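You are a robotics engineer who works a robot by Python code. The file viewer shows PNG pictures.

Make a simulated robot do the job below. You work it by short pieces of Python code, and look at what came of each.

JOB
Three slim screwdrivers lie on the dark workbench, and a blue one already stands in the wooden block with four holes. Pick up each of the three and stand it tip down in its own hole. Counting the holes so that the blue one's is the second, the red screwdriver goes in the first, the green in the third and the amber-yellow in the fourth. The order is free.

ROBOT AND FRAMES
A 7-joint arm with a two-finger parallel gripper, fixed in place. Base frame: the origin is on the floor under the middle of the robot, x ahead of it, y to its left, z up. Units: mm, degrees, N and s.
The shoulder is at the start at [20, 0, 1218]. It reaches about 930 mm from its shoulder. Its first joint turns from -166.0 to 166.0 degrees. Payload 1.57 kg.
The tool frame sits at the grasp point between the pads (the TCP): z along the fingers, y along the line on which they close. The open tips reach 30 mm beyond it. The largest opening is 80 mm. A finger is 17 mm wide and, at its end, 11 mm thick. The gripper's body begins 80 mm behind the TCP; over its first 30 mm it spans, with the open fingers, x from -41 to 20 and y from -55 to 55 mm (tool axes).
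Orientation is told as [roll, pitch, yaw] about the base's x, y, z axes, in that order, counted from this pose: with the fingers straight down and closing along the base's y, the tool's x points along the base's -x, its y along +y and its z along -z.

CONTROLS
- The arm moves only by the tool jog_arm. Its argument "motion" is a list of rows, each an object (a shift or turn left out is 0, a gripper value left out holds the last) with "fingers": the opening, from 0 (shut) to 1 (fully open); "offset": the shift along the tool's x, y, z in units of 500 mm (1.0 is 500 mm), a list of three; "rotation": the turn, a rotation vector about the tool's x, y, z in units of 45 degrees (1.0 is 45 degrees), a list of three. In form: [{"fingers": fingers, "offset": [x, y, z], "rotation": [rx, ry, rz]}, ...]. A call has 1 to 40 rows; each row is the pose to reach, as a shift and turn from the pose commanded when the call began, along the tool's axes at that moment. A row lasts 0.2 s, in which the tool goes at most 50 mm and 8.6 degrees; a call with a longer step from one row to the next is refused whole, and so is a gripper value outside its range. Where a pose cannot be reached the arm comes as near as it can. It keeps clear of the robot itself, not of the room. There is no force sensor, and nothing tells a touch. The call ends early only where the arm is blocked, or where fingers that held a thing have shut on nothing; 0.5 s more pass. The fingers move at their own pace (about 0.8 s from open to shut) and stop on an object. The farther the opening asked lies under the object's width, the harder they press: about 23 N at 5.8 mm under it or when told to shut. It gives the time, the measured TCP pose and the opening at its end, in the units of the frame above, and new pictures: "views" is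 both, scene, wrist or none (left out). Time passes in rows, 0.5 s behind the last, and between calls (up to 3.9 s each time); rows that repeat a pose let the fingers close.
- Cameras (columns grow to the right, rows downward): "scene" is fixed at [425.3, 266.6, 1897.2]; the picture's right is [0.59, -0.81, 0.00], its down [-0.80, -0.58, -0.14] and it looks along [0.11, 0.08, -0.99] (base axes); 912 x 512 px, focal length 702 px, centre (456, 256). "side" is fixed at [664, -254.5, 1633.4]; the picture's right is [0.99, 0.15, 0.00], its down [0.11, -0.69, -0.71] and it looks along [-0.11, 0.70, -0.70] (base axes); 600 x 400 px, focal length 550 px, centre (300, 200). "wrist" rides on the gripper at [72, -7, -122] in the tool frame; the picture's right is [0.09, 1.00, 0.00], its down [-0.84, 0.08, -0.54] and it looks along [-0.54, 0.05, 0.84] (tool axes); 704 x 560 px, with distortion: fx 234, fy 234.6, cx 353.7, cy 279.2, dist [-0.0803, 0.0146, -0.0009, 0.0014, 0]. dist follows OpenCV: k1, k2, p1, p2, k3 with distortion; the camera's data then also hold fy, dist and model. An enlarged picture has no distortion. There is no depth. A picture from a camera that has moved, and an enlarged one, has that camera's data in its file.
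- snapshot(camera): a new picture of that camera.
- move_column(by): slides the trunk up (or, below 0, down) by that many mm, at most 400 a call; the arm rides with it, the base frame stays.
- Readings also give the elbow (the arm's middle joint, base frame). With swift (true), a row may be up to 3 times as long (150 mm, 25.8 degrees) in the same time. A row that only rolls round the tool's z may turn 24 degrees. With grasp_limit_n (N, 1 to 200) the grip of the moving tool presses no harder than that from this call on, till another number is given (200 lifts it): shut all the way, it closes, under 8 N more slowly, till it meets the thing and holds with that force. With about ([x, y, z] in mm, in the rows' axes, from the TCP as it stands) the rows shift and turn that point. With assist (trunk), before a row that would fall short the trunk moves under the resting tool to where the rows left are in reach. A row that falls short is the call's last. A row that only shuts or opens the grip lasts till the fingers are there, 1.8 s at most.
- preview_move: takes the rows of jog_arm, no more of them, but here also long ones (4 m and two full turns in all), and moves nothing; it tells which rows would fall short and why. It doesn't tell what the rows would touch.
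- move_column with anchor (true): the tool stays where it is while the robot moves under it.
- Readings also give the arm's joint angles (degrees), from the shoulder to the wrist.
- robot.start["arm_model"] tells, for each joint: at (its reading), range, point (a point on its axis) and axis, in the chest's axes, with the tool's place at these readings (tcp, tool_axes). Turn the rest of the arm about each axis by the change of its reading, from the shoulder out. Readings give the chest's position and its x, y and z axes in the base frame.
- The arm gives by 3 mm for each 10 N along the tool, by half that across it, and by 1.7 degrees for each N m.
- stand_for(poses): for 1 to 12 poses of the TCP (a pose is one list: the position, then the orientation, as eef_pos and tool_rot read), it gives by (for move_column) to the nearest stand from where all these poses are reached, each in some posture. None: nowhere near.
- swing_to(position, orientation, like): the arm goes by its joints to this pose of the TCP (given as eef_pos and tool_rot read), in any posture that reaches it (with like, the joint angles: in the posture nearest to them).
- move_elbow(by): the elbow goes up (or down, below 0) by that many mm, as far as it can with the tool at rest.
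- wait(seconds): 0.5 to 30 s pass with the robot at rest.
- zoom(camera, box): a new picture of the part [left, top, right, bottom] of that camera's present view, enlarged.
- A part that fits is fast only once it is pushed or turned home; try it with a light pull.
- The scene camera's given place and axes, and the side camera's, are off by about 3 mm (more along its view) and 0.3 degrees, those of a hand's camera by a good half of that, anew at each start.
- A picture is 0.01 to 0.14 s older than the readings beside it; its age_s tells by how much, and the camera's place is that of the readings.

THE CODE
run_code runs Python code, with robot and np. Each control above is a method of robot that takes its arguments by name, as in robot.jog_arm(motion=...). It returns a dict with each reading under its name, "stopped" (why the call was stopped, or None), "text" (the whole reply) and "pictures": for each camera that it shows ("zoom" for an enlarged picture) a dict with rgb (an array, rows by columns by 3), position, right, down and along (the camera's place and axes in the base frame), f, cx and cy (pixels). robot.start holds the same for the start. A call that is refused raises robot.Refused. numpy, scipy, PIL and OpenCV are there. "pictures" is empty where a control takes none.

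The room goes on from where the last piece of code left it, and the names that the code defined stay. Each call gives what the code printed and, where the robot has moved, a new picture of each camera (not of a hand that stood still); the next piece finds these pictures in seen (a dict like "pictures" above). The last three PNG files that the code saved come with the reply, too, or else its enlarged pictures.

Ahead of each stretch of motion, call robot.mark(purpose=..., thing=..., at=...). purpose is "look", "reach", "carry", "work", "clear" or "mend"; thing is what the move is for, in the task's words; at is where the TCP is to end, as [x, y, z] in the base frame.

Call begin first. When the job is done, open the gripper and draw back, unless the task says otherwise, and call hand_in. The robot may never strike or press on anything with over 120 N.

Request:
begin()

```text
The code runs in /workdir/runs/start0.
t: 0.0
eef_pos: [412.3, 86.3, 1137.4]
tool_rot: [0.0, 0.0, -0.1]
grip_width: 79.9
joint angles: [-7.4, 14.3, 5.6, 116.6, -1.8, 49.2, 14.0]
elbow: [138.7, 19.1, 1558.5]
trunk travel left (down, up): [-398.0, 82.0]
chest position: [0.3, -1.0, 1217.2]
chest axes: [[1.0, 0.0, 0.0], [0.0, 1.0, 0.0], [0.0, 0.0, 1.0]]
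at 0 s; pictures: scene, wrist, side
```

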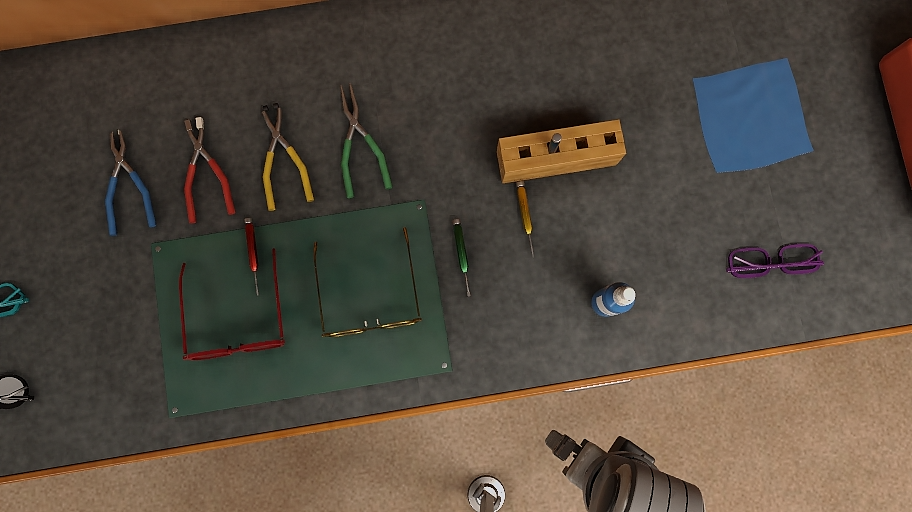

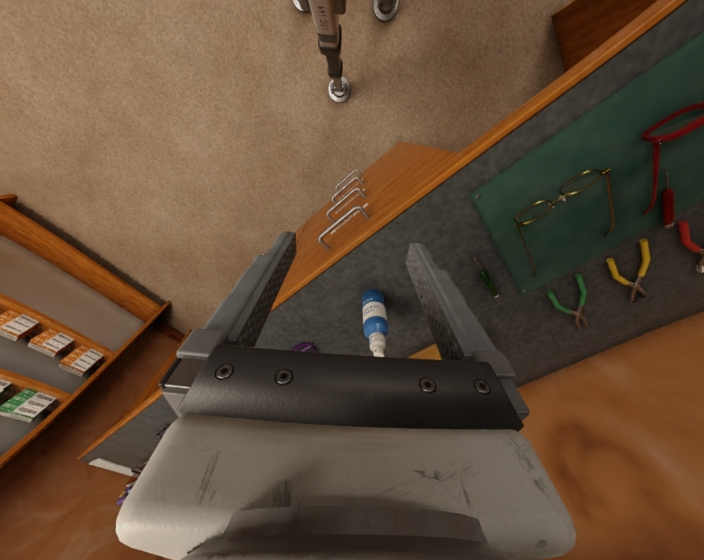

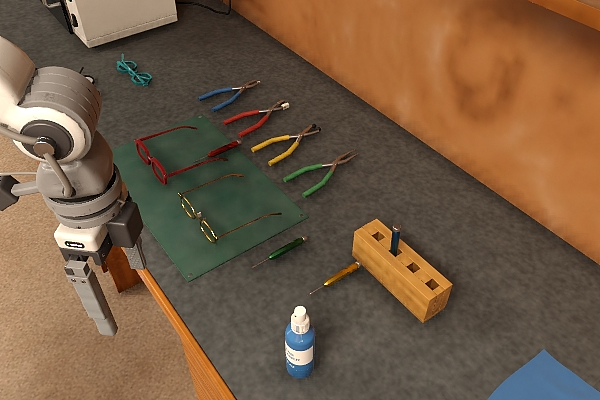

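```python
from PIL import Image
import json
print(robot.start.keys())
print(robot.start['text'])
print(robot.start['arm_model'])
for k,v in robot.start['pictures'].items():
    print(k,{a:b for a,b in v.items() if a!='rgb'})
Z={}
def zm(name,cam,box):
    r=robot.zoom(camera=cam,box=box)
    p=r['pictures']['zoom']
    Z[name]=p
    Image.fromarray(p['rgb']).save(name+'.png')
    print(name,p['rgb'].shape,{a:b for a,b in p.items() if a!='rgb'})
    return p
zm('s_block','scene',[485,100,645,200])
zm('d_block','side',[335,200,475,330])
zm('s_yg','scene',[430,170,570,310])
```

```text
dict_keys(['stopped', 'text', 't', 'eef_pos', 'tool_rot', 'grip_width', 'joint angles', 'elbow', 'trunk travel left (down, up)', 'chest position', 'chest axes', 'pictures', 'arm_model'])
t: 0.0
eef_pos: [412.3, 86.3, 1137.4]
tool_rot: [0.0, 0.0, -0.1]
grip_width: 79.9
joint angles: [-7.4, 14.3, 5.6, 116.6, -1.8, 49.2, 14.0]
elbow: [138.7, 19.1, 1558.5]
trunk travel left (down, up): [-398.0, 82.0]
chest position: [0.3, -1.0, 1217.2]
chest axes: [[1.0, 0.0, 0.0], [0.0, 1.0, 0.0], [0.0, 0.0, 1.0]]
{'at': [-7.42, 14.27, 5.57, 116.58, -1.82, 49.24, 14.01], 'range': [[-164.0, 164.0], [-84.0, 118.0], [-147.0, 147.0], [2.0, 147.0], [-164.0, 164.0], [-115.0, 115.0], [-172.0, 172.0]], 'point': [[20.0, 0.0, -140.0], [20.0, 0.0, 0.0], [46.4, 3.4, 104.7], [140.3, 19.0, 340.5], [242.1, 43.3, 295.4], [412.0, 85.7, 144.4], [412.0, 85.7, 74.4]], 'axis': [[0.0, 0.0, -1.0], [-0.1292, 0.9916, 0.0], [0.2444, 0.0318, 0.9692], [-0.2219, 0.9748, 0.0239], [0.7349, 0.1833, -0.653], [-0.2421, 0.9702, -0.0001], [-0.0001, -0.0001, -1.0]], 'slides': [False, False, False, False, False, False, False], 'tcp': [412.0, 85.7, -80.6], 'tool_axes': [[-1.0, -0.0001, 0.0001], [-0.0001, 1.0, -0.0001], [-0.0001, -0.0001, -1.0]]}
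scene {'position': array([ 425.3,  266.6, 1897.2]), 'right': array([ 0.5863, -0.8101,  0.    ]), 'down': array([-0.8022, -0.5805, -0.1398]), 'along': array([ 0.1133,  0.082 , -0.9902]), 'f': 701.5, 'cx': 456.0, 'cy': 256.0, 'age_s': 0.041}
wrist {'position': array([ 340.6,   79.5, 1258.3]), 'right': array([-0.0923,  0.9957, -0.0011]), 'down': array([0.8366, 0.0782, 0.5422]), 'along': array([ 0.54  ,  0.049 , -0.8402]), 'f': 234.0, 'cx': 353.7, 'cy': 279.2, 'fy': 234.6, 'dist': array([-0.0803,  0.0146, -0.0009,  0.0014,  0.    ]), 'model': 'radial', 'age_s': 0.04}
side {'position': array([ 664. , -254.5, 1633.4]), 'right': array([0.9885, 0.1514, 0.    ]), 'down': array([ 0.1063, -0.6943, -0.7118]), 'along': array([-0.1078,  0.7036, -0.7024]), 'f': 549.5, 'cx': 300.0, 'cy': 200.0, 'age_s': 0.057}
s_block (512, 912, 3) {'position': array([ 425.3,  266.6, 1897.2]), 'right': array([ 0.5863, -0.8101,  0.    ]), 'down': array([-0.8022, -0.5805, -0.1398]), 'along': array([ 0.1133,  0.082 , -0.9902]), 'f': 3591.7, 'cx': -102.1, 'cy': 798.7, 'age_s': 0.041}
d_block (400, 600, 3) {'position': array([ 664. , -254.5, 1633.4]), 'right': array([0.9885, 0.1514, 0.    ]), 'down': array([ 0.1063, -0.6943, -0.7118]), 'along': array([-0.1078,  0.7036, -0.7024]), 'f': 1690.8, 'cx': -23.1, 'cy': 0.0, 'age_s': 0.057}
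s_yg (512, 912, 3) {'position': array([ 425.3,  266.6, 1897.2]), 'right': array([ 0.5863, -0.8101,  0.    ]), 'down': array([-0.8022, -0.5805, -0.1398]), 'along': array([ 0.1133,  0.082 , -0.9902]), 'f': 2565.5, 'cx': 295.1, 'cy': 314.5, 'age_s': 0.041}
at 0 s; pictures: s_block.png, d_block.png, s_yg.png
```

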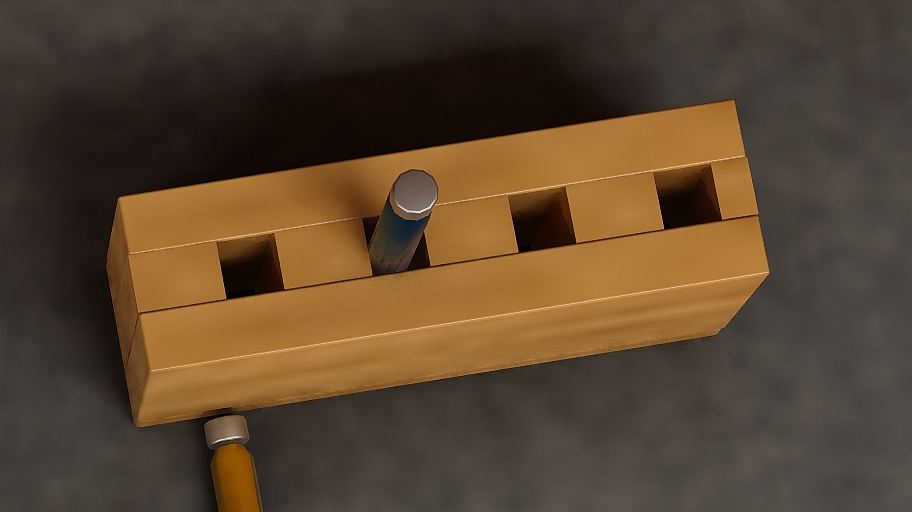

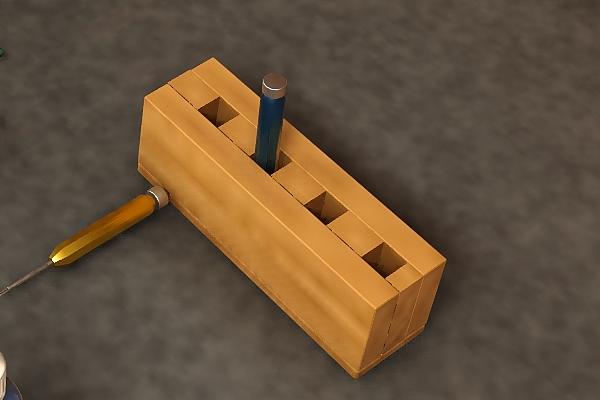

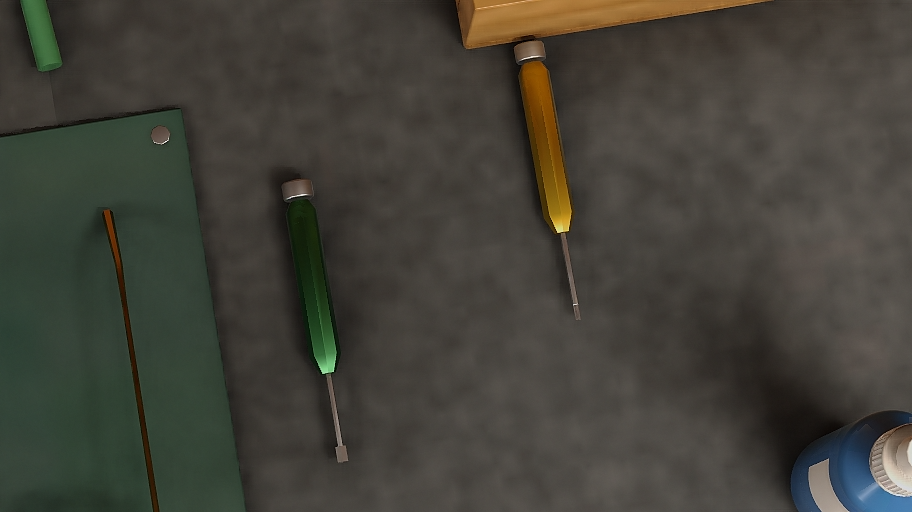

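```python
zm('s_r','scene',[170,205,330,305])
zm('d_r','side',[160,115,265,185])
zm('d_yg','side',[245,220,375,305])
```

```text
s_r (512, 912, 3) {'position': array([ 425.3,  266.6, 1897.2]), 'right': array([ 0.5863, -0.8101,  0.    ]), 'down': array([-0.8022, -0.5805, -0.1398]), 'along': array([ 0.1133,  0.082 , -0.9902]), 'f': 3591.7, 'cx': 1510.7, 'cy': 261.1, 'age_s': 0.041}
d_r (400, 600, 3) {'position': array([ 664. , -254.5, 1633.4]), 'right': array([0.9885, 0.1514, 0.    ]), 'down': array([ 0.1063, -0.6943, -0.7118]), 'along': array([-0.1078,  0.7036, -0.7024]), 'f': 3140.0, 'cx': 800.0, 'cy': 485.7, 'age_s': 0.057}
d_yg (400, 600, 3) {'position': array([ 664. , -254.5, 1633.4]), 'right': array([0.9885, 0.1514, 0.    ]), 'down': array([ 0.1063, -0.6943, -0.7118]), 'along': array([-0.1078,  0.7036, -0.7024]), 'f': 2536.1, 'cx': 253.8, 'cy': -88.5, 'age_s': 0.057}
at 0 s; pictures: s_r.png, d_r.png, d_yg.png
```

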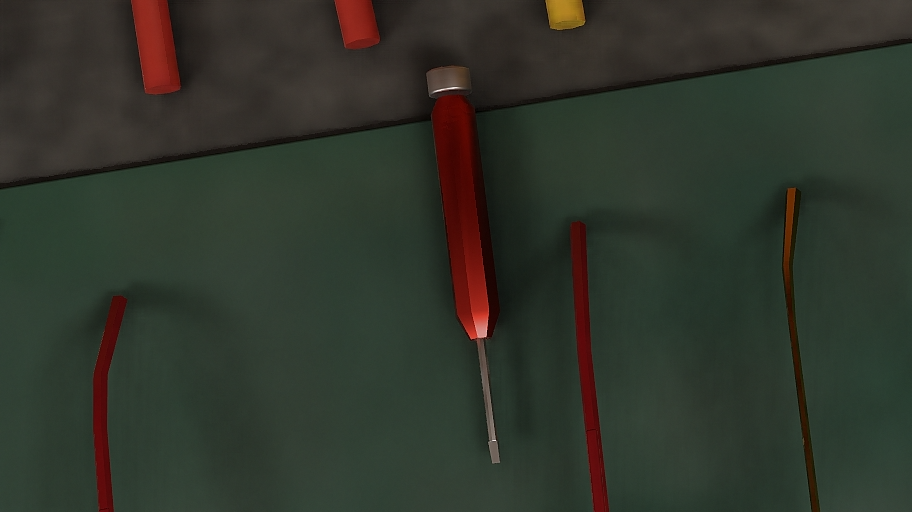

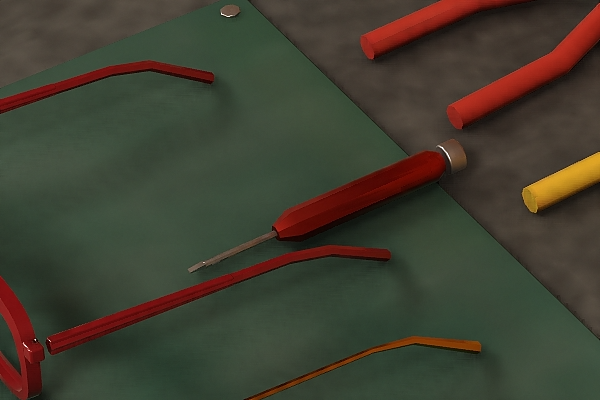

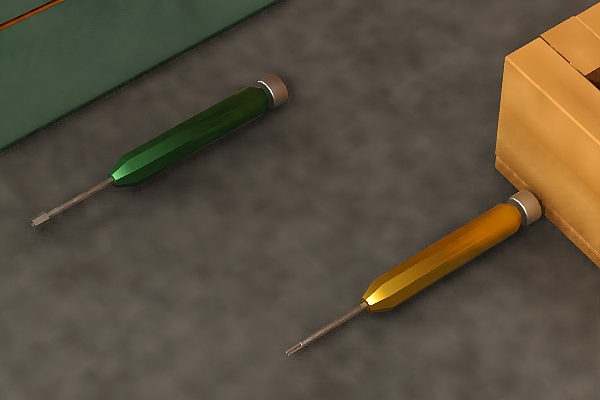

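```python
import cv2
np.set_printoptions(precision=2,suppress=True,linewidth=160)
def ray(p,u,v):
    if 'dist' in p and p.get('dist') is not None:
        K=np.array([[p['f'],0,p['cx']],[0,p.get('fy',p['f']),p['cy']],[0,0,1]])
        x,y=cv2.undistortPointsIter(np.array([[[u,v]]],float),K,np.array(p['dist']),None,None,(3,100,1e-9))[0,0]
    else:
        x,y=(u-p['cx'])/p['f'],(v-p['cy'])/p['f']
    d=np.array(p['right'])*x+np.array(p['down'])*y+np.array(p['along'])
    return np.array(p['position'],float),d/np.linalg.norm(d)
def tri(*obs):
    A=np.zeros((3,3));b=np.zeros(3);rs=[]
    for p,u,v in obs:
        if isinstance(p,str):p=Z[p]
        o,d=ray(p,u,v);M=np.eye(3)-np.outer(d,d);A+=M;b+=M@o;rs.append((o,M))
    x=np.linalg.solve(A,b)
    return x,[M@(x-o) for o,M in rs]
def onz(p,u,v,z):
    if isinstance(p,str):p=Z[p]
    o,d=ray(p,u,v);return o+d*(z-o[2])/d[2]
def proj(p,X):
    if isinstance(p,str):p=Z[p]
    X=np.atleast_2d(X)-p['position']
    c=np.stack([X@p['right'],X@p['down'],X@p['along']],1)
    if p.get('dist') is not None:
        K=np.array([[p['f'],0,p['cx']],[0,p.get('fy',p['f']),p['cy']],[0,0,1]])
        return cv2.projectPoints(c,np.zeros(3),np.zeros(3),K,np.array(p['dist']))[0][:,0]
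    return np.stack([c[:,0]/c[:,2]*p['f']+p['cx'],c[:,1]/c[:,2]*p['f']+p['cy']],1)
pts={
'blk far-left':(('s_block',118,197),('d_block',213,57)),
'blk near-left':(('s_block',151,371),('d_block',145,97)),
'blk far-right':(('s_block',734,99),('d_block',447,260)),
'blk near-right':(('s_block',769,272),('d_block',377,309)),
'blk bot near-left':(('s_block',136,427),('d_block',138,171)),
'blk bot near-right':(('s_block',718,335),('d_block',356,379)),
'blue cap':(('s_block',415,191),('d_block',275,81)),
'h1 fl':(('s_block',217,242),('d_block',219,96)),
'h1 nl':(('s_block',226,299),('d_block',198,110)),
'h3 fl':(('s_block',508,195),('d_block',326,190)),
'h4 fl':(('s_block',653,172),('d_block',385,241)),
'h4 nr':(('s_block',722,220),('d_block',385,279)),
'y tip':(('s_yg',578,320),('d_yg',287,354)),
'y neck':(('s_yg',563,232),('d_yg',366,304)),
'y cap':(('s_yg',529.5,51),('d_yg',526,207)),
'g tip':(('s_yg',342,462),('d_yg',32,224)),
'g neck':(('s_yg',328,373),('d_yg',112,180)),
'g cap':(('s_yg',298,190),('d_yg',273,90)),
'r tip':(('s_r',495,463),('d_r',189,270)),
'r neck':(('s_r',480,338),('d_r',275,233)),
'r cap':(('s_r',448.5,81),('d_r',452,156)),
'glass temple R end':(('s_r',578,223),('d_r',389,255)),
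'glass temple L end':(('s_r',119,297),('d_r',213,77)),
'plier red R':(('s_r',362,43),('d_r',455,117)),
'plier yel L':(('s_r',567,24),('d_r',530,200)),
}
P={}
for k,v in pts.items():
    x,r=tri(*v);P[k]=x;print(k,x,r[0])
```

```text
blk far-left [696.71 390.89 965.99] [-1.62 -0.48 -0.54]
blk near-left [662.66 355.93 966.15] [-1.73 -0.56 -0.5 ]
blk far-right [816.66 272.52 964.87] [-1.51 -0.38 -0.64]
blk near-right [782.35 238.02 965.1 ] [-1.42 -0.39 -0.53]
blk bot near-left [662.86 355.94 904.71] [-1.56 -0.51 -0.42]
blk bot near-right [781.64 237.65 905.43] [-1.31 -0.37 -0.46]
blue cap [ 724.89  323.59 1023.62] [-1.58 -0.44 -0.57]
h1 fl [701.57 362.04 966.87] [-1.85 -0.55 -0.61]
h1 nl [690.85 351.26 965.68] [-1.52 -0.47 -0.48]
h3 fl [758.12 306.49 966.42] [-1.75 -0.49 -0.65]
h4 fl [786.72 278.73 965.93] [-1.43 -0.38 -0.56]
h4 nr [786.6  256.21 965.27] [-1.61 -0.43 -0.62]
y tip [599.01 257.4  910.66] [-1.76 -0.67 -0.31]
y neck [623.6  281.97 911.63] [-1.92 -0.69 -0.4 ]
y cap [675.5  334.37 910.74] [-1.66 -0.54 -0.46]
g tip [500.31 299.19 911.3 ] [-1.91 -0.8  -0.18]
g neck [525.01 323.71 911.24] [-2.02 -0.82 -0.26]
g cap [576.69 375.39 911.8 ] [-1.76 -0.64 -0.34]
r tip [327.61 539.9  914.92] [-1.65 -0.74 -0.05]
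r neck [352.03 564.58 914.52] [-1.91 -0.84 -0.12]
r cap [403.85 616.34 914.67] [-1.6  -0.64 -0.2 ]
glass temple R end [393.16 563.82 910.22] [-1.76 -0.73 -0.17]
glass temple L end [302.37 653.97 910.59] [-1.66 -0.73 -0.08]
plier red R [398.1  644.15 910.48] [-1.57 -0.63 -0.2 ]
plier yel L [435.97 601.03 910.44] [-1.61 -0.63 -0.23]
at 0 s; pictures: none, as the robot has not moved
```

```python
S0=robot.start['pictures']
zm('d_hand','side',[0,130,240,350])
zm('s_hand','scene',[500,400,730,512])
zm('d_bottle','side',[250,295,350,385])
print(proj('d_hand',[[340.6,79.5,1258.3],[412.3,86.3,1137.4],[412.3,86.3,1217.4],[412.3,86.3,1362.4]]))
print(proj('s_hand',[[340.6,79.5,1258.3],[412.3,86.3,1137.4],[412.3,86.3,1217.4],[412.3,86.3,1362.4]]))
print('bottle top',tri((S0['scene'],627,294),(S0['side'],300,310)))
print('wall',onz(S0['side'],230,10,905),onz(S0['side'],600,270,905),onz(S0['scene'],0,51,905),onz(S0['scene'],325,0,905))
print('edge',onz(S0['scene'],0,481,905),onz(S0['scene'],912,328,905))
```

```text
d_hand (400, 600, 3) {'position': array([ 664. , -254.5, 1633.4]), 'right': array([0.99, 0.15, 0.  ]), 'down': array([ 0.11, -0.69, -0.71]), 'along': array([-0.11,  0.7 , -0.7 ]), 'f': 999.1, 'cx': 545.5, 'cy': 127.3, 'age_s': 0.057}
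s_hand (512, 912, 3) {'position': array([ 425.3,  266.6, 1897.2]), 'right': array([ 0.59, -0.81,  0.  ]), 'down': array([-0.8 , -0.58, -0.14]), 'along': array([ 0.11,  0.08, -0.99]), 'f': 2781.6, 'cx': -174.5, 'cy': -503.1, 'age_s': 0.041}
d_bottle (400, 600, 3) {'position': array([ 664. , -254.5, 1633.4]), 'right': array([0.99, 0.15, 0.  ]), 'down': array([ 0.11, -0.69, -0.71]), 'along': array([-0.11,  0.7 , -0.7 ]), 'f': 2442.2, 'cx': 300.0, 'cy': -422.2, 'age_s': 0.057}
[[ 41.37 128.65]
 [225.29 272.92]
 [193.1  185.8 ]
 [114.62 -26.68]]
[[291.97 713.88]
 [348.64 333.21]
 [411.73 386.7 ]
 [575.71 525.75]]
bottle top (array([ 605.4 ,  140.31, 1043.93]), [array([-1.79, -0.69, -0.28]), array([1.79, 0.69, 0.28])])
wall [ 232.21 1221.16  905.  ] [1073.09  386.4   905.  ] [ 390.4  1079.96  905.  ] [738.6  736.85 905.  ]
edge [-78.08 671.52 905.  ] [ 832.31 -231.38  905.  ]
at 0 s; pictures: d_hand.png, s_hand.png, d_bottle.png
```

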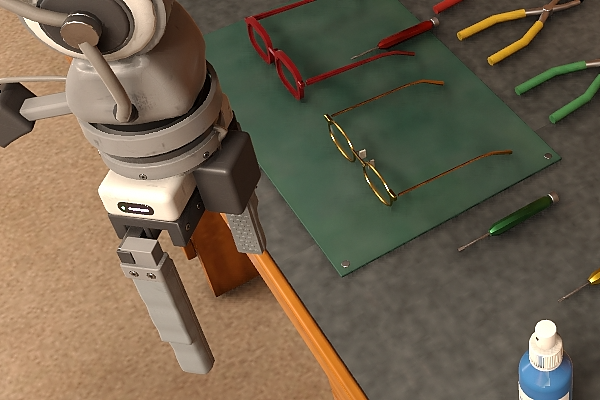

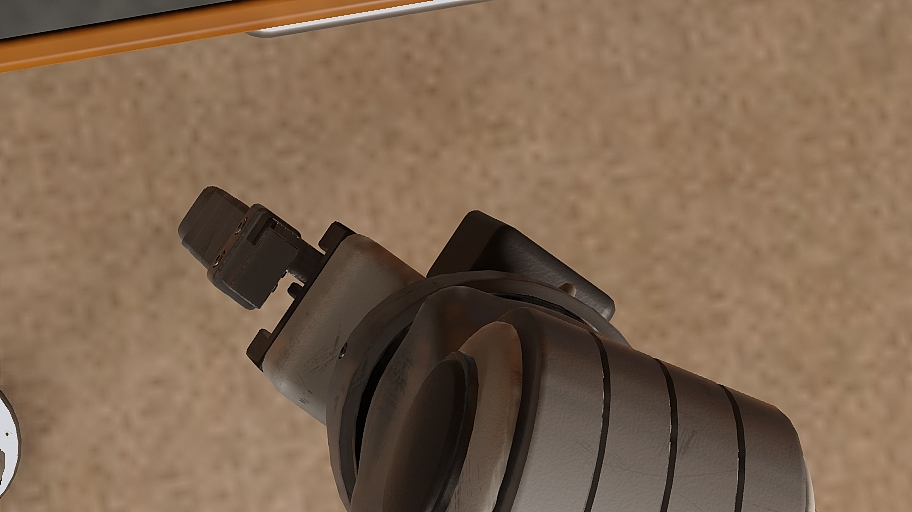

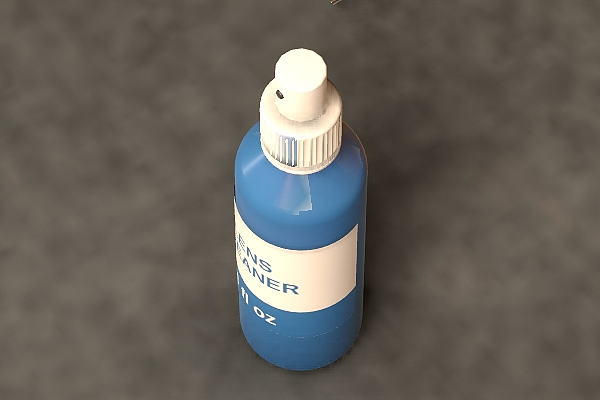

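```python
from scipy.spatial.transform import Rotation as Rot, Slerp
from scipy.optimize import least_squares
AM=robot.start['arm_model']
q0=np.array(AM['at']);RNG=np.array(AM['range']);PT=np.array(AM['point']);AX=np.array(AM['axis']);AX/=np.linalg.norm(AX,axis=1)[:,None]
CH=np.array(robot.start['chest position'])
R0=np.diag([-1.,1,-1])
def fk(q,ch=None):
    ch=CH if ch is None else ch
    R=np.eye(3);t=np.zeros(3);pts=[];axs=[]
    for i in range(7):
        pts.append(R@PT[i]+t+ch);axs.append(R@AX[i])
        Ri=Rot.from_rotvec(AX[i]*np.radians(q[i]-q0[i])).as_matrix()
        t=t+R@(PT[i]-Ri@PT[i]);R=R@Ri
    return R@np.array(AM['tcp'])+t+ch,R@R0,np.array(pts),np.array(axs)
def rpy2R(rpy): return Rot.from_euler('xyz',rpy,degrees=True).as_matrix()@R0
def R2rpy(R): return Rot.from_matrix(R@R0.T).as_euler('xyz',degrees=True)
T0=np.array(robot.start['eef_pos'])
for nm,o in {'box top +y':(('s_hand',497,224),('d_hand',248,132)),'box top -y':(('s_hand',613,300),('d_hand',232,170)),'box bot +y':(('s_hand',473,211),('d_hand',260,175))}.items():
    x,r=tri(*o);print(nm,R0.T@(x-T0),r[0])
zm('d_fing','side',[40,240,160,345])
zm('d_wrist','side',[0,50,150,260])
zm('s_y6','scene',[490,172,560,262])
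print(robot.preview_move(motion=[{'offset':[-0.3,0.3,0.1],'rotation':[0,0,3.0]}]))
```

```text
box top +y [ -38.6    12.64 -116.58] [-2.69 -1.39  0.24]
box top -y [ -40.67  -16.93 -118.13] [-2.02 -1.06  0.23]
box bot +y [-39.24  10.72 -84.63] [-2.61 -1.34  0.22]
d_fing (400, 600, 3) {'position': array([ 664. , -254.5, 1633.4]), 'right': array([0.99, 0.15, 0.  ]), 'down': array([ 0.11, -0.69, -0.71]), 'along': array([-0.11,  0.7 , -0.7 ]), 'f': 2093.3, 'cx': 1061.9, 'cy': -152.4, 'age_s': 0.057}
d_wrist (400, 600, 3) {'position': array([ 664. , -254.5, 1633.4]), 'right': array([0.99, 0.15, 0.  ]), 'down': array([ 0.11, -0.69, -0.71]), 'along': array([-0.11,  0.7 , -0.7 ]), 'f': 1046.7, 'cx': 571.4, 'cy': 285.7, 'age_s': 0.057}
s_y6 (512, 912, 3) {'position': array([ 425.3,  266.6, 1897.2]), 'right': array([ 0.59, -0.81,  0.  ]), 'down': array([-0.8 , -0.58, -0.14]), 'along': array([ 0.11,  0.08, -0.99]), 'f': 3990.8, 'cx': 63.5, 'cy': 477.9, 'age_s': 0.041}
{'stopped': None, 'text': 'every row is in reach', 'every row is in reach': '', 'pictures': {}}
at 0 s; pictures: scene, wrist, side, d_fing.png, d_wrist.png, s_y6.png
```

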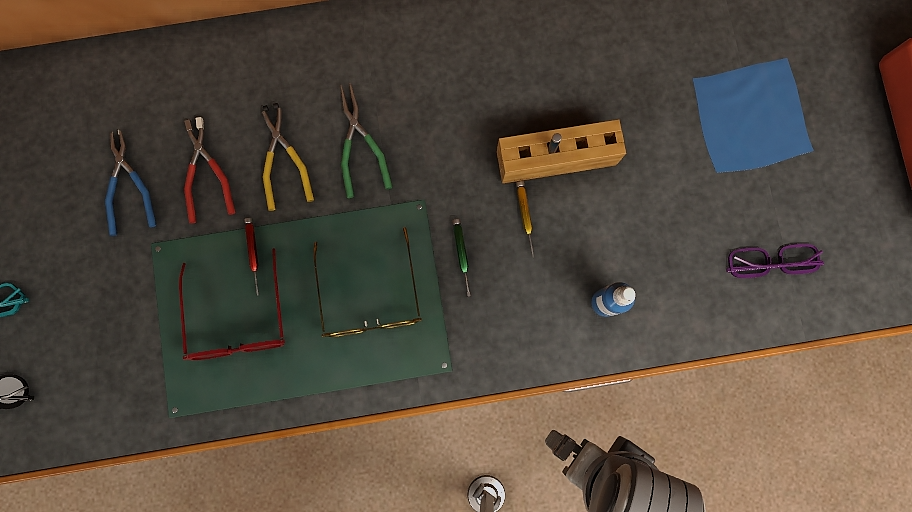

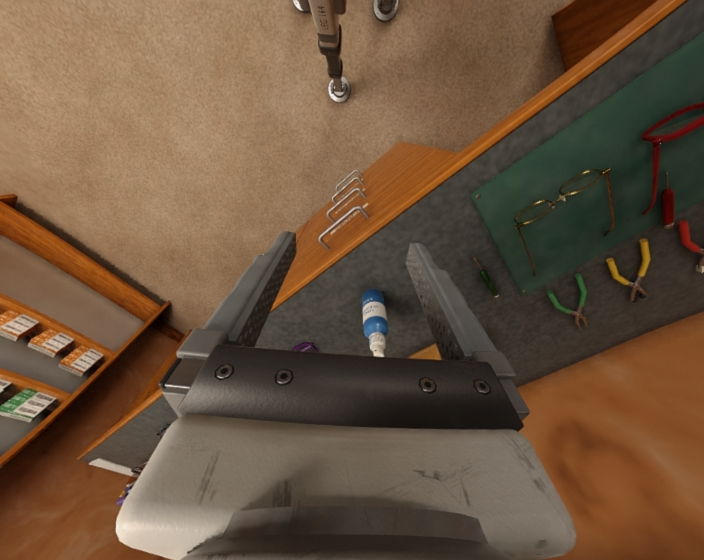

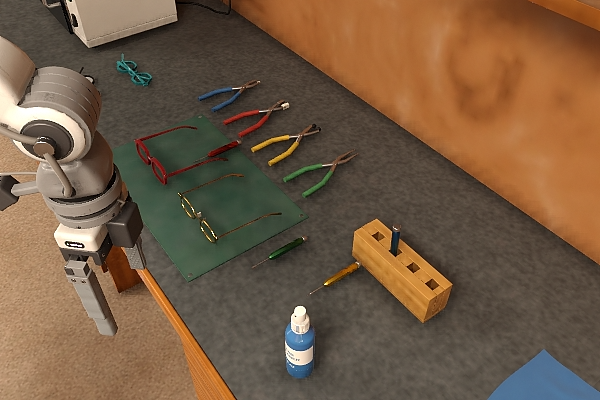

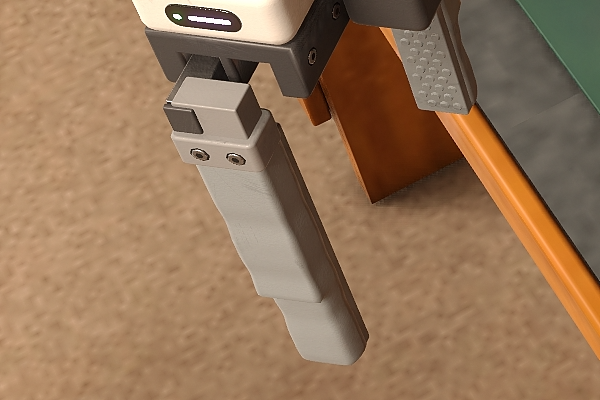

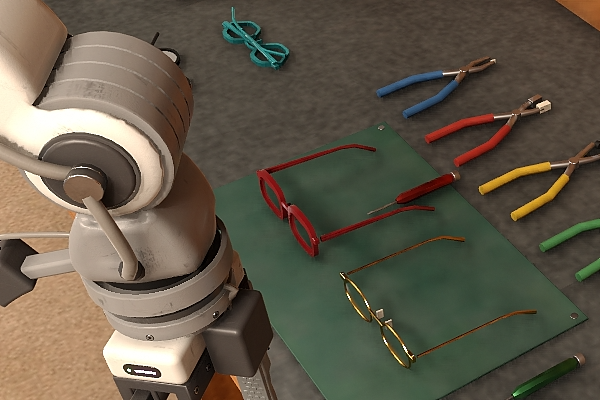

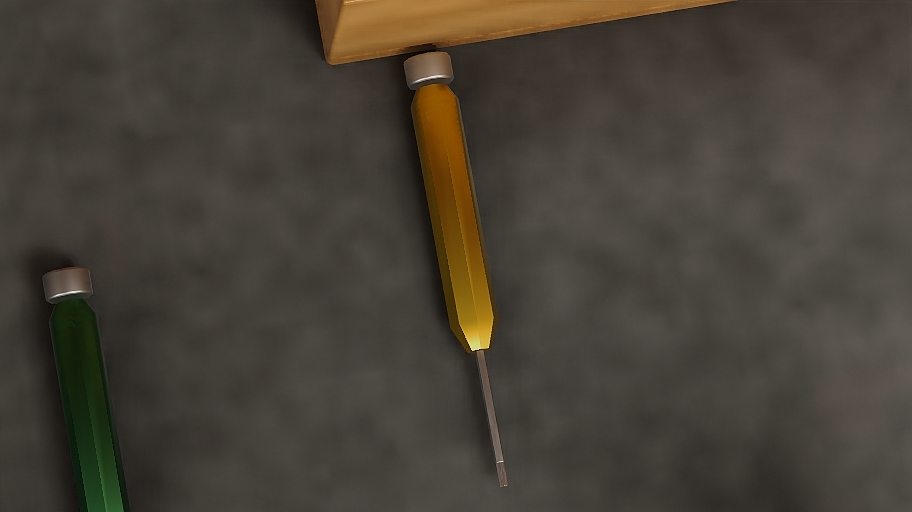

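```python
A=np.array([1,1,0])/2**.5;B=np.array([-1,1,0])/2**.5;UP=np.array([0,0,1.])
def ab(x): x=np.asarray(x);return np.stack([x@A,x@B,x[...,2]],-1)
def Rtool(az,el):
    # fingers point along azimuth az, el deg up from straight down; camera (tool x) on the far/top side
    u=np.array([np.cos(np.radians(az)),np.sin(np.radians(az)),0]);e=np.radians(el)
    z=-np.cos(e)*UP+np.sin(e)*u;x=np.cos(e)*u+np.sin(e)*UP
    return np.stack([x,np.cross(z,x),z],1)
def ik(p,R,seed,j3=None,ch=None,lim=False):
    seed=np.array(seed,float)
    def f(q):
        t,Rq,_,_=fk(q,ch)
        r=[t-p,Rot.from_matrix(Rq@R.T).as_rotvec()*300]
        if j3 is not None:r.append([(q[2]-j3)*1.0])
        r.append((q-seed)*1e-3)
        return np.concatenate(r)
    lo,hi=(RNG[:,0],RNG[:,1]) if lim else (np.array([-400,-400,-400,2,-400,-400,-400.]),np.full(7,400.))
    s=least_squares(f,np.clip(seed,lo+.01,hi-.01),bounds=(lo,hi))
    return s.x,np.linalg.norm(s.fun[:6])
cen=(P['blk far-left']+P['blk near-left']+P['blk far-right']+P['blk near-right'])/4
H={i+1:cen+B*(60-40*i) for i in range(4)};print(H)
G={c:P[c+' cap']-A*20 for c in 'ygr'}
poses={}
for c,el in (('y',6),('g',0),('r',4)):
    R=Rtool(45,el);poses[c+' pick']=(G[c]-R[:,2]*25,R)
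for c,h,az,el in (('y',4,4,94),('g',3,15,90),('r',1,25,93)):
    R=Rtool(az,el);poses[c+' place']=(H[h]+UP*38-R[:,2]*25,R)
for k,(p,R) in poses.items():
    print(k,p,R2rpy(R))
    for j3 in (-60,-30,0,30,60):
        q,e=ik(p,R,[-30,60,j3,50,0,70 if 'pick' in k else -50,170],j3)
        print('  ',q.round(0),round(e,1))
```

```text
{1: array([697.17, 356.76, 965.53]), 2: array([725.45, 328.48, 965.53]), 3: array([753.74, 300.2 , 965.53]), 4: array([782.02, 271.91, 965.53])}
y pick [659.51 318.38 935.6 ] [   0.    6. -135.]
   [-38.  88. -60.  29.  66.  73. 147.] 0.0
   [-33.  82. -30.  29.  34.  67. 152.] 0.0
   [-26.  81.   0.  29.   2.  65. 160.] 0.0
   [-19.  83.  30.  29. -30.  66. 168.] 0.0
   [-14.  88.  60.  29. -62.  72. 174.] 0.0
g pick [562.55 361.25 936.8 ] [   0.    0. -135.]
   [-56.  81. -60.  54.  64.  72. 144.] 0.0
   [-47.  72. -30.  54.  33.  61. 154.] 0.0
   [-34.  69.   0.  54.   0.  57. 169.] 0.0
   [-21.  72.  30.  54. -33.  61. 183.] 0.0
   [-11.  81.  60.  54. -64.  72. 194.] 0.0
r pick [388.48 600.96 939.61] [   0.    4. -135.]
   [-72.  87. -60.  31.  62.  74. 180.] 0.0
   [-66.  81. -30.  31.  31.  68. 186.] 0.0
   [-59.  79.  -0.  31.  -1.  66. 194.] 0.0
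   [-51.  81.  30.  31. -33.  68. 203.] 0.0
   [-46.  87.  60.  31. -64.  74. 209.] 0.0
y place [ 757.14  270.17 1001.78] [180.  86.   4.]
   [-57.  97. -60.  68.  59. -38. 203.] 0.0
   [-44.  83. -30.  68.  42. -53. 185.] 0.0
   [-26.  79.   0.  68.  25. -64. 167.] 0.0
   [ -9.  83.  30.  68.   6. -69. 147.] 0.0
   [  4.  97.  60.  68. -15. -67. 125.] 0.0
solution.py:74: UserWarning: Gimbal lock detected. Setting third angle to zero since it is not possible to uniquely determine all angles.
g place [ 729.59  293.72 1003.53] [165.  90.   0.]
   [-61.  94. -60.  78.  35. -44. 223.] 0.0
   [-45.  79. -30.  78.  25. -56. 197.] 0.0
   [-26.  73.   0.  78.  12. -62. 174.] 0.0
   [ -6.  79.  30.  78.  -2. -64. 152.] 0.0
   [  9.  94.  60.  78. -18. -60. 126.] 0.0
r place [ 674.54  346.21 1002.22] [180.  87.  25.]
   [-68.  96. -60.  85.  34. -54. 228.] 0.0
   [-50.  78. -30.  85.  19. -66. 202.] 0.0
   [-29.  73.   0.  85.   4. -70. 178.] 0.0
   [ -8.  78.  30.  85. -11. -69. 155.] 0.0
   [  9.  96.  60.  85. -27. -61. 128.] 0.0
at 0 s; pictures: none, as the robot has not moved
```

```python
import warnings;warnings.filterwarnings('ignore')
def sim(qa,qb,n=11,ch=None,pt=(0,0,30)):
    pa=fk(qa,ch)[0];pb=fk(qb,ch)[0];d=(pb-pa)/np.linalg.norm(pb-pa)
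    for s in np.linspace(0,1,n):
        q=qa+(qb-qa)*s;p,R,pts,ax=fk(q,ch)
        t=np.clip((p-pa)@d,0,np.linalg.norm(pb-pa))
        print(round(s,2),'tcp',p.round(0),'pt',(p+R@np.array(pt)).round(0),'z',R[:,2],'cam',(p+R@[90,-7,-122]).round(0),'wr',pts[5].round(0),'dev',round(np.linalg.norm(p-pa-d*t)))
p,R=poses['y pick']
for j3,j5 in ((-30,-146),(-45,-130),(30,150)):
    q,e=ik(p-R[:,2]*130,R,[-33,82,j3,29,j5,-67,-28],j3);print(q,e)
    sim(q0,q)
q,e=ik(p-R[:,2]*130,R,[-33,82,0,29,0,67,160],0);print(q,e)
sim(q0,q)
```

```text
[ -34.86   67.52  -30.     38.64 -148.85  -73.16  -29.46] 1.1452261510619664e-05
0.0 tcp [ 412.   85. 1137.] pt [ 412.   85. 1107.] z [ 0.  0. -1.] cam [ 322.   78. 1259.] wr [ 412.   85. 1362.] dev 0
0.1 tcp [ 518.   67. 1147.] pt [ 527.   64. 1118.] z [ 0.3  -0.1  -0.95] cam [ 400.   49. 1240.] wr [ 452.   89. 1361.] dev 89
0.2 tcp [ 614.   70. 1173.] pt [ 631.   66. 1149.] z [ 0.56 -0.12 -0.82] cam [ 484.   29. 1238.] wr [ 488.   96. 1358.] dev 163
0.3 tcp [ 692.   96. 1206.] pt [ 715.   95. 1186.] z [ 0.75 -0.04 -0.65] cam [ 567.   24. 1251.] wr [ 522.  105. 1353.] dev 215
0.4 tcp [ 745.  145. 1232.] pt [ 770.  148. 1217.] z [ 0.85  0.12 -0.51] cam [ 641.   42. 1274.] wr [ 553.  117. 1347.] dev 240
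0.5 tcp [ 769.  206. 1242.] pt [ 794.  216. 1229.] z [ 0.84  0.32 -0.43] cam [ 699.   83. 1296.] wr [ 580.  134. 1340.] dev 236
0.6 tcp [ 767.  268. 1229.] pt [ 789.  283. 1216.] z [ 0.73  0.5  -0.46] cam [ 736.  143. 1309.] wr [ 602.  155. 1332.] dev 206
0.7 tcp [ 745.  316. 1194.] pt [ 762.  334. 1177.] z [ 0.56  0.6  -0.57] cam [ 752.  212. 1305.] wr [ 619.  182. 1324.] dev 161
0.8 tcp [ 712.  339. 1146.] pt [ 723.  356. 1124.] z [ 0.36  0.56 -0.75] cam [ 747.  279. 1281.] wr [ 631.  213. 1314.] dev 107
0.9 tcp [ 678.  335. 1098.] pt [ 684.  346. 1071.] z [ 0.19  0.38 -0.91] cam [ 727.  333. 1242.] wr [ 636.  250. 1302.] dev 51
1.0 tcp [ 650.  309. 1065.] pt [ 652.  311. 1035.] z [ 0.07  0.07 -0.99] cam [ 699.  368. 1196.] wr [ 633.  292. 1289.] dev 0
[ -38.78   70.33  -45.     38.64 -134.3   -76.18  -33.41] 1.1511224601103382e-05
0.0 tcp [ 412.   85. 1137.] pt [ 412.   85. 1107.] z [ 0.  0. -1.] cam [ 322.   78. 1259.] wr [ 412.   85. 1362.] dev 0
0.1 tcp [ 519.   61. 1144.] pt [ 528.   58. 1116.] z [ 0.29 -0.1  -0.95] cam [ 401.   45. 1238.] wr [ 454.   83. 1358.] dev 93
0.2 tcp [ 616.   54. 1168.] pt [ 632.   50. 1143.] z [ 0.55 -0.13 -0.82] cam [ 484.   18. 1233.] wr [ 492.   83. 1353.] dev 172
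0.3 tcp [ 696.   69. 1199.] pt [ 718.   67. 1180.] z [ 0.75 -0.08 -0.66] cam [ 566.    5. 1245.] wr [ 527.   87. 1347.] dev 230
0.4 tcp [ 753.  108. 1227.] pt [ 778.  110. 1212.] z [ 0.86  0.06 -0.51] cam [ 641.   14. 1267.] wr [ 559.   95. 1341.] dev 260
0.5 tcp [ 782.  165. 1240.] pt [ 808.  173. 1227.] z [ 0.87  0.25 -0.42] cam [ 701.   48. 1292.] wr [ 586.  109. 1335.] dev 259
0.6 tcp [ 785.  229. 1230.] pt [ 809.  242. 1217.] z [ 0.78  0.44 -0.44] cam [ 742.  106. 1308.] wr [ 609.  130. 1329.] dev 228
0.7 tcp [ 765.  284. 1197.] pt [ 784.  301. 1181.] z [ 0.62  0.56 -0.55] cam [ 761.  180. 1307.] wr [ 626.  158. 1322.] dev 177
0.8 tcp [ 730.  318. 1150.] pt [ 742.  334. 1128.] z [ 0.41  0.54 -0.73] cam [ 757.  255. 1285.] wr [ 637.  195. 1314.] dev 117
0.9 tcp [ 688.  324. 1101.] pt [ 695.  335. 1073.] z [ 0.22  0.37 -0.9 ] cam [ 734.  321. 1245.] wr [ 640.  240. 1303.] dev 55
1.0 tcp [ 650.  309. 1065.] pt [ 652.  311. 1035.] z [ 0.07  0.07 -0.99] cam [ 699.  368. 1196.] wr [ 633.  292. 1289.] dev 0
[-16.25  67.53  30.    38.64 152.97 -72.5  -10.45] 1.798058233579256e-05
0.0 tcp [ 412.   85. 1137.] pt [ 412.   85. 1107.] z [ 0.  0. -1.] cam [ 322.   78. 1259.] wr [ 412.   85. 1362.] dev 0
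0.1 tcp [ 491.  170. 1149.] pt [ 498.  177. 1121.] z [ 0.2   0.25 -0.95] cam [ 378.  143. 1247.] wr [ 446.  113. 1362.] dev 38
0.2 tcp [ 568.  236. 1178.] pt [ 581.  249. 1154.] z [ 0.41  0.42 -0.81] cam [ 436.  209. 1248.] wr [ 476.  142. 1360.] dev 88
0.3 tcp [ 639.  278. 1213.] pt [ 657.  292. 1194.] z [ 0.6   0.48 -0.64] cam [ 494.  265. 1259.] wr [ 503.  170. 1357.] dev 139
0.4 tcp [ 698.  292. 1240.] pt [ 721.  305. 1226.] z [ 0.76  0.42 -0.5 ] cam [ 551.  308. 1275.] wr [ 527.  197. 1352.] dev 182
0.5 tcp [ 742.  286. 1249.] pt [ 768.  295. 1236.] z [ 0.86  0.28 -0.43] cam [ 603.  334. 1287.] wr [ 549.  222. 1346.] dev 207
0.6 tcp [ 766.  270. 1232.] pt [ 792.  273. 1218.] z [ 0.87  0.11 -0.47] cam [ 648.  345. 1290.] wr [ 569.  244. 1338.] dev 208
0.7 tcp [ 768.  257. 1194.] pt [ 792.  256. 1176.] z [ 0.8  -0.03 -0.6 ] cam [ 682.  348. 1279.] wr [ 587.  263. 1329.] dev 183
0.8 tcp [ 746.  257. 1144.] pt [ 764.  254. 1121.] z [ 0.63 -0.09 -0.77] cam [ 702.  350. 1256.] wr [ 604.  277. 1318.] dev 135
0.9 tcp [ 704.  275. 1096.] pt [ 715.  274. 1069.] z [ 0.38 -0.05 -0.93] cam [ 707.  356. 1225.] wr [ 619.  287. 1304.] dev 71
1.0 tcp [ 650.  309. 1065.] pt [ 652.  311. 1035.] z [ 0.07  0.07 -0.99] cam [ 699.  368. 1196.] wr [ 633.  292. 1289.] dev 0
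[-25.55  65.23  -0.    38.64   2.12  70.48 159.95] 1.3508412906280853e-05
0.0 tcp [ 412.   85. 1137.] pt [ 412.   85. 1107.] z [ 0.  0. -1.] cam [ 322.   78. 1259.] wr [ 412.   85. 1362.] dev 0
0.1 tcp [ 450.  104. 1138.] pt [ 450.  104. 1108.] z [ 0.01  0.01 -1.  ] cam [ 360.  117. 1259.] wr [ 448.  101. 1363.] dev 16
0.2 tcp [ 485.  124. 1137.] pt [ 486.  124. 1107.] z [ 0.01  0.02 -1.  ] cam [ 400.  156. 1258.] wr [ 482.  119. 1362.] dev 28
0.3 tcp [ 518.  145. 1134.] pt [ 518.  146. 1104.] z [ 0.02  0.03 -1.  ] cam [ 443.  195. 1256.] wr [ 513.  138. 1359.] dev 36
0.4 tcp [ 547.  167. 1129.] pt [ 548.  168. 1099.] z [ 0.03  0.04 -1.  ] cam [ 486.  231. 1252.] wr [ 541.  158. 1354.] dev 42
0.5 tcp [ 574.  189. 1122.] pt [ 575.  191. 1092.] z [ 0.04  0.05 -1.  ] cam [ 530.  265. 1246.] wr [ 566.  179. 1347.] dev 43
0.6 tcp [ 597.  212. 1113.] pt [ 598.  214. 1083.] z [ 0.04  0.05 -1.  ] cam [ 572.  294. 1239.] wr [ 587.  200. 1338.] dev 42
0.7 tcp [ 616.  236. 1103.] pt [ 617.  238. 1073.] z [ 0.05  0.06 -1.  ] cam [ 611.  319. 1230.] wr [ 604.  223. 1327.] dev 36
0.8 tcp [ 631.  260. 1091.] pt [ 633.  262. 1062.] z [ 0.06  0.06 -1.  ] cam [ 646.  340. 1220.] wr [ 618.  246. 1316.] dev 28
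0.9 tcp [ 643.  285. 1079.] pt [ 645.  287. 1049.] z [ 0.07  0.07 -1.  ] cam [ 676.  356. 1208.] wr [ 628.  269. 1303.] dev 15
1.0 tcp [ 650.  309. 1065.] pt [ 652.  311. 1035.] z [ 0.07  0.07 -0.99] cam [ 699.  368. 1196.] wr [ 633.  292. 1289.] dev 0
at 0 s; pictures: none, as the robot has not moved
```

```python
# hole centres from the scene picture on the block's top plane, shifted by the mean triangulation offset
hc={1:[(217,242),(274,233),(284,290),(226,299)],3:[(508,195),(566,186),(577,244),(519,252)],4:[(653,172),(711,163),(722,220),(664,229)]}
for h,c in hc.items():
    X=np.array([onz('s_block',u,v,965.6) for u,v in c]);print(h,ab(X).round(1).tolist());H[h]=X.mean(0)+[-1.75,-.5,0]
H[2]=(H[1]+H[3])/2
print({h:(H[h],ab(H[h])) for h in H})
def place_pose(h,az,el,dz=38):
    R=Rtool(az,el);return H[h]+UP*dz-R[:,2]*25,R
p,R=poses['y pick'];qa,e=ik(p+UP*90-A*40,R,[-33,82,0,29,0,67,160],0)
p,R=place_pose(4,4,94,115);qb,e=ik(p,R,[-26,79,0,68,25,-64,167],5);print('yellow carry',qa,qb);sim(qa,qb,pt=(-88,0,35))
p,R=place_pose(3,15,90);qa,e=ik(p-R[:,2]*60+UP*40,R,[-26,79,0,68,25,-64,167],15);print(qa)
p,R=poses['r pick']
for j3,sd in ((30,[-51,81,30,31,147,-68,23]),(50,[-51,81,30,31,130,-68,23]),(-30,[-66,81,-30,31,-149,-68,6]),(20,[-51,81,30,31,-33,68,-160])):
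    qb,e=ik(p-R[:,2]*90,R,sd,j3);print('to red',qb,e);sim(qa,qb)
```

```text
1 [[754.3, -241.3, 965.6], [754.4, -256.8, 965.6], [738.4, -256.7, 965.6], [738.4, -240.9, 965.6]]
3 [[754.8, -320.6, 965.6], [754.8, -336.4, 965.6], [738.5, -336.4, 965.6], [738.8, -320.6, 965.6]]
4 [[754.9, -360.2, 965.6], [754.9, -376.0, 965.6], [738.9, -376.0, 965.6], [738.9, -360.1, 965.6]]
{1: (array([702.03, 351.27, 965.6 ]), array([ 744.8 , -248.03,  965.6 ])), 2: (array([730.29, 323.26, 965.6 ]), array([ 744.97, -287.81,  965.6 ])), 3: (array([758.54, 295.24, 965.6 ]), array([ 745.14, -327.6 ,  965.6 ])), 4: (array([786.66, 267.37, 965.6 ]), array([ 745.32, -367.19,  965.6 ]))}
yellow carry [-24.78  61.11  -0.    53.73   2.4   59.55 158.67] [-22.78  68.56   5.    75.49  22.96 -61.97 162.29]
0.0 tcp [ 631.  290. 1026.] pt [572. 231. 982.] z [ 0.07  0.07 -0.99] cam [ 681.  349. 1156.] wr [ 615.  273. 1249.] dev 0
0.1 tcp [ 657.  309. 1012.] pt [602. 257. 955.] z [ 0.21  0.17 -0.96] cam [ 690.  354. 1153.] wr [ 611.  272. 1229.] dev 32
0.2 tcp [ 682.  325. 1004.] pt [634. 281. 936.] z [ 0.34  0.24 -0.91] cam [ 698.  355. 1152.] wr [ 606.  270. 1208.] dev 57
0.3 tcp [ 705.  336. 1002.] pt [665. 301. 924.] z [ 0.47  0.3  -0.83] cam [ 702.  352. 1153.] wr [ 600.  268. 1189.] dev 75
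0.4 tcp [ 726.  342. 1004.] pt [695. 316. 919.] z [ 0.59  0.34 -0.73] cam [ 704.  346. 1154.] wr [ 593.  266. 1169.] dev 86
0.5 tcp [ 744.  342. 1011.] pt [723. 325. 920.] z [ 0.7   0.35 -0.62] cam [ 702.  336. 1156.] wr [ 586.  264. 1150.] dev 89
0.6 tcp [ 759.  336. 1021.] pt [749. 326. 927.] z [ 0.8   0.33 -0.49] cam [ 697.  324. 1159.] wr [ 578.  261. 1132.] dev 84
0.7 tcp [ 768.  325. 1033.] pt [771. 321. 939.] z [ 0.89  0.29 -0.36] cam [ 687.  310. 1160.] wr [ 569.  259. 1114.] dev 72
0.8 tcp [ 773.  309. 1047.] pt [788. 309. 954.] z [ 0.95  0.23 -0.22] cam [ 673.  295. 1161.] wr [ 559.  256. 1096.] dev 54
0.9 tcp [ 770.  289. 1063.] pt [799. 291. 973.] z [ 0.98  0.16 -0.07] cam [ 655.  279. 1161.] wr [ 549.  253. 1079.] dev 29
1.0 tcp [ 762.  266. 1079.] pt [803. 268. 994.] z [1.   0.07 0.07] cam [ 634.  264. 1160.] wr [ 538.  250. 1063.] dev 0
[-14.73  64.5   15.    96.1    6.47 -71.41 164.34]
to red [-50.05  71.14  30.    37.18 149.2  -72.58  23.62] 7.5060887713717645e-06
0.0 tcp [ 676.  273. 1044.] pt [ 705.  281. 1044.] z [0.97 0.26 0.  ] cam [ 557.  248. 1134.] wr [ 459.  215. 1044.] dev 0
0.1 tcp [ 693.  278. 1058.] pt [ 723.  281. 1058.] z [1.   0.09 0.01] cam [ 569.  285. 1146.] wr [ 469.  259. 1057.] dev 23
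0.2 tcp [ 698.  285. 1066.] pt [ 728.  283. 1065.] z [ 1.   -0.08 -0.03] cam [ 581.  321. 1155.] wr [ 474.  303. 1072.] dev 33
0.3 tcp [ 692.  296. 1065.] pt [ 721.  289. 1062.] z [ 0.97 -0.23 -0.11] cam [ 591.  356. 1161.] wr [ 474.  347. 1090.] dev 34
0.4 tcp [ 675.  314. 1057.] pt [ 703.  304. 1050.] z [ 0.91 -0.33 -0.23] cam [ 596.  390. 1162.] wr [ 470.  389. 1110.] dev 30
0.5 tcp [ 649.  340. 1044.] pt [ 674.  328. 1032.] z [ 0.83 -0.4  -0.39] cam [ 596.  425. 1158.] wr [ 462.  430. 1131.] dev 25
0.6 tcp [ 612.  377. 1029.] pt [ 634.  364. 1012.] z [ 0.72 -0.41 -0.56] cam [ 586.  463. 1150.] wr [ 449.  468. 1154.] dev 24
0.7 tcp [ 567.  422. 1015.] pt [584. 412. 994.] z [ 0.59 -0.36 -0.72] cam [ 566.  506. 1142.] wr [ 434.  503. 1178.] dev 29
0.8 tcp [ 513.  476. 1009.] pt [526. 468. 983.] z [ 0.43 -0.26 -0.87] cam [ 534.  555. 1137.] wr [ 416.  534. 1203.] dev 30
0.9 tcp [ 451.  536. 1012.] pt [459. 532. 983.] z [ 0.25 -0.12 -0.96] cam [ 490.  607. 1140.] wr [ 395.  562. 1228.] dev 22
1.0 tcp [ 384.  597. 1029.] pt [386. 598. 999.] z [ 0.05  0.05 -1.  ] cam [ 437.  659. 1157.] wr [ 373.  585. 1254.] dev 0
to red [-45.22  75.02  50.    37.18 129.4  -76.74  28.63] 7.885776987521238e-06
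0.0 tcp [ 676.  273. 1044.] pt [ 705.  281. 1044.] z [0.97 0.26 0.  ] cam [ 557.  248. 1134.] wr [ 459.  215. 1044.] dev 0
0.1 tcp [ 688.  293. 1060.] pt [ 718.  296. 1060.] z [0.99 0.12 0.01] cam [ 564.  293. 1147.] wr [ 465.  266. 1057.] dev 27
0.2 tcp [ 690.  312. 1068.] pt [ 720.  311. 1068.] z [ 1.   -0.02 -0.02] cam [ 570.  337. 1158.] wr [ 465.  316. 1073.] dev 44
0.3 tcp [ 683.  332. 1069.] pt [ 712.  327. 1066.] z [ 0.98 -0.14 -0.1 ] cam [ 575.  377. 1166.] wr [ 461.  364. 1092.] dev 51
0.4 tcp [ 666.  355. 1062.] pt [ 694.  348. 1055.] z [ 0.94 -0.24 -0.23] cam [ 578.  416. 1170.] wr [ 453.  408. 1113.] dev 51
0.5 tcp [ 640.  383. 1050.] pt [ 666.  374. 1038.] z [ 0.88 -0.3  -0.38] cam [ 576.  453. 1168.] wr [ 443.  449. 1136.] dev 47
0.6 tcp [ 604.  416. 1035.] pt [ 627.  407. 1019.] z [ 0.77 -0.31 -0.55] cam [ 567.  491. 1162.] wr [ 430.  486. 1160.] dev 42
0.7 tcp [ 559.  456. 1022.] pt [ 578.  448. 1001.] z [ 0.64 -0.27 -0.72] cam [ 549.  531. 1154.] wr [ 416.  517. 1184.] dev 38
0.8 tcp [ 506.  501. 1015.] pt [520. 495. 989.] z [ 0.47 -0.2  -0.86] cam [ 520.  573. 1148.] wr [ 401.  545. 1209.] dev 33
0.9 tcp [ 447.  548. 1016.] pt [455. 546. 987.] z [ 0.27 -0.08 -0.96] cam [ 482.  616. 1147.] wr [ 387.  567. 1232.] dev 21
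1.0 tcp [ 384.  597. 1029.] pt [386. 598. 999.] z [ 0.05  0.05 -1.  ] cam [ 437.  659. 1157.] wr [ 373.  585. 1254.] dev 0
to red [ -67.91   71.13  -30.     37.19 -151.2   -72.26    4.88] 7.940703977849944e-06
0.0 tcp [ 676.  273. 1044.] pt [ 705.  281. 1044.] z [0.97 0.26 0.  ] cam [ 557.  248. 1134.] wr [ 459.  215. 1044.] dev 0
0.1 tcp [ 666.  357. 1078.] pt [ 691.  373. 1082.] z [0.84 0.53 0.13] cam [ 530.  326. 1139.] wr [ 477.  238. 1048.] dev 61
0.2 tcp [ 631.  437. 1101.] pt [ 650.  460. 1107.] z [0.62 0.76 0.19] cam [ 490.  386. 1123.] wr [ 492.  265. 1057.] dev 98
0.3 tcp [ 579.  505. 1109.] pt [ 589.  533. 1115.] z [0.34 0.93 0.17] cam [ 453.  423. 1090.] wr [ 503.  297. 1071.] dev 111
0.4 tcp [ 518.  556. 1103.] pt [ 519.  586. 1104.] z [0.04 1.   0.06] cam [ 434.  440. 1052.] wr [ 509.  332. 1089.] dev 100
0.5 tcp [ 457.  588. 1083.] pt [ 451.  617. 1080.] z [-0.23  0.97 -0.12] cam [ 438.  450. 1024.] wr [ 508.  370. 1110.] dev 71
0.6 tcp [ 408.  602. 1056.] pt [ 396.  627. 1046.] z [-0.41  0.84 -0.35] cam [ 459.  465. 1016.] wr [ 500.  412. 1135.] dev 34
0.7 tcp [ 376.  602. 1030.] pt [ 361.  621. 1012.] z [-0.48  0.65 -0.59] cam [ 484.  495. 1032.] wr [ 483.  456. 1163.] dev 10
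0.8 tcp [ 364.  596. 1011.] pt [351. 609. 987.] z [-0.41  0.42 -0.81] cam [ 494.  543. 1068.] wr [ 457.  501. 1192.] dev 27
0.9 tcp [ 369.  592. 1009.] pt [362. 598. 981.] z [-0.23  0.21 -0.95] cam [ 479.  601. 1113.] wr [ 420.  544. 1223.] dev 26
1.0 tcp [ 384.  597. 1029.] pt [386. 598. 999.] z [ 0.05  0.05 -1.  ] cam [ 437.  659. 1157.] wr [ 373.  585. 1254.] dev 0
to red [ -52.88   69.89   20.     37.18  -20.88   71.22 -159.34] 8.547154793709182e-06
0.0 tcp [ 676.  273. 1044.] pt [ 705.  281. 1044.] z [0.97 0.26 0.  ] cam [ 557.  248. 1134.] wr [ 459.  215. 1044.] dev 0
0.1 tcp [ 674.  346. 1025.] pt [ 701.  358. 1021.] z [ 0.91  0.4  -0.14] cam [ 551.  350. 1114.] wr [ 471.  256. 1056.] dev 50
0.2 tcp [ 660.  414. 1010.] pt [ 684.  429. 1002.] z [ 0.81  0.52 -0.27] cam [ 523.  426. 1074.] wr [ 477.  297. 1071.] dev 87
0.3 tcp [635. 473. 997.] pt [656. 491. 985.] z [ 0.69  0.6  -0.4 ] cam [ 487.  462. 1030.] wr [ 480.  339. 1088.] dev 111
0.4 tcp [604. 523. 988.] pt [620. 542. 972.] z [ 0.56  0.63 -0.53] cam [465. 463. 999.] wr [ 477.  380. 1107.] dev 123
0.5 tcp [567. 561. 982.] pt [580. 579. 962.] z [ 0.43  0.62 -0.65] cam [466. 448. 995.] wr [ 470.  420. 1129.] dev 123
0.6 tcp [529. 587. 980.] pt [538. 604. 958.] z [ 0.31  0.57 -0.76] cam [ 488.  446. 1018.] wr [ 458.  459. 1151.] dev 114
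0.7 tcp [491. 602. 984.] pt [497. 617. 958.] z [ 0.22  0.48 -0.85] cam [ 513.  473. 1060.] wr [ 442.  495. 1176.] dev 96
0.8 tcp [454. 608. 993.] pt [458. 619. 965.] z [ 0.14  0.35 -0.93] cam [ 520.  531. 1105.] wr [ 423.  529. 1201.] dev 70
0.9 tcp [ 418.  606. 1008.] pt [421. 612. 979.] z [ 0.08  0.21 -0.97] cam [ 495.  601. 1139.] wr [ 399.  559. 1227.] dev 38
1.0 tcp [ 384.  597. 1029.] pt [386. 598. 999.] z [ 0.05  0.05 -1.  ] cam [ 437.  659. 1157.] wr [ 373.  585. 1254.] dev 0
at 0 s; pictures: none, as the robot has not moved
```

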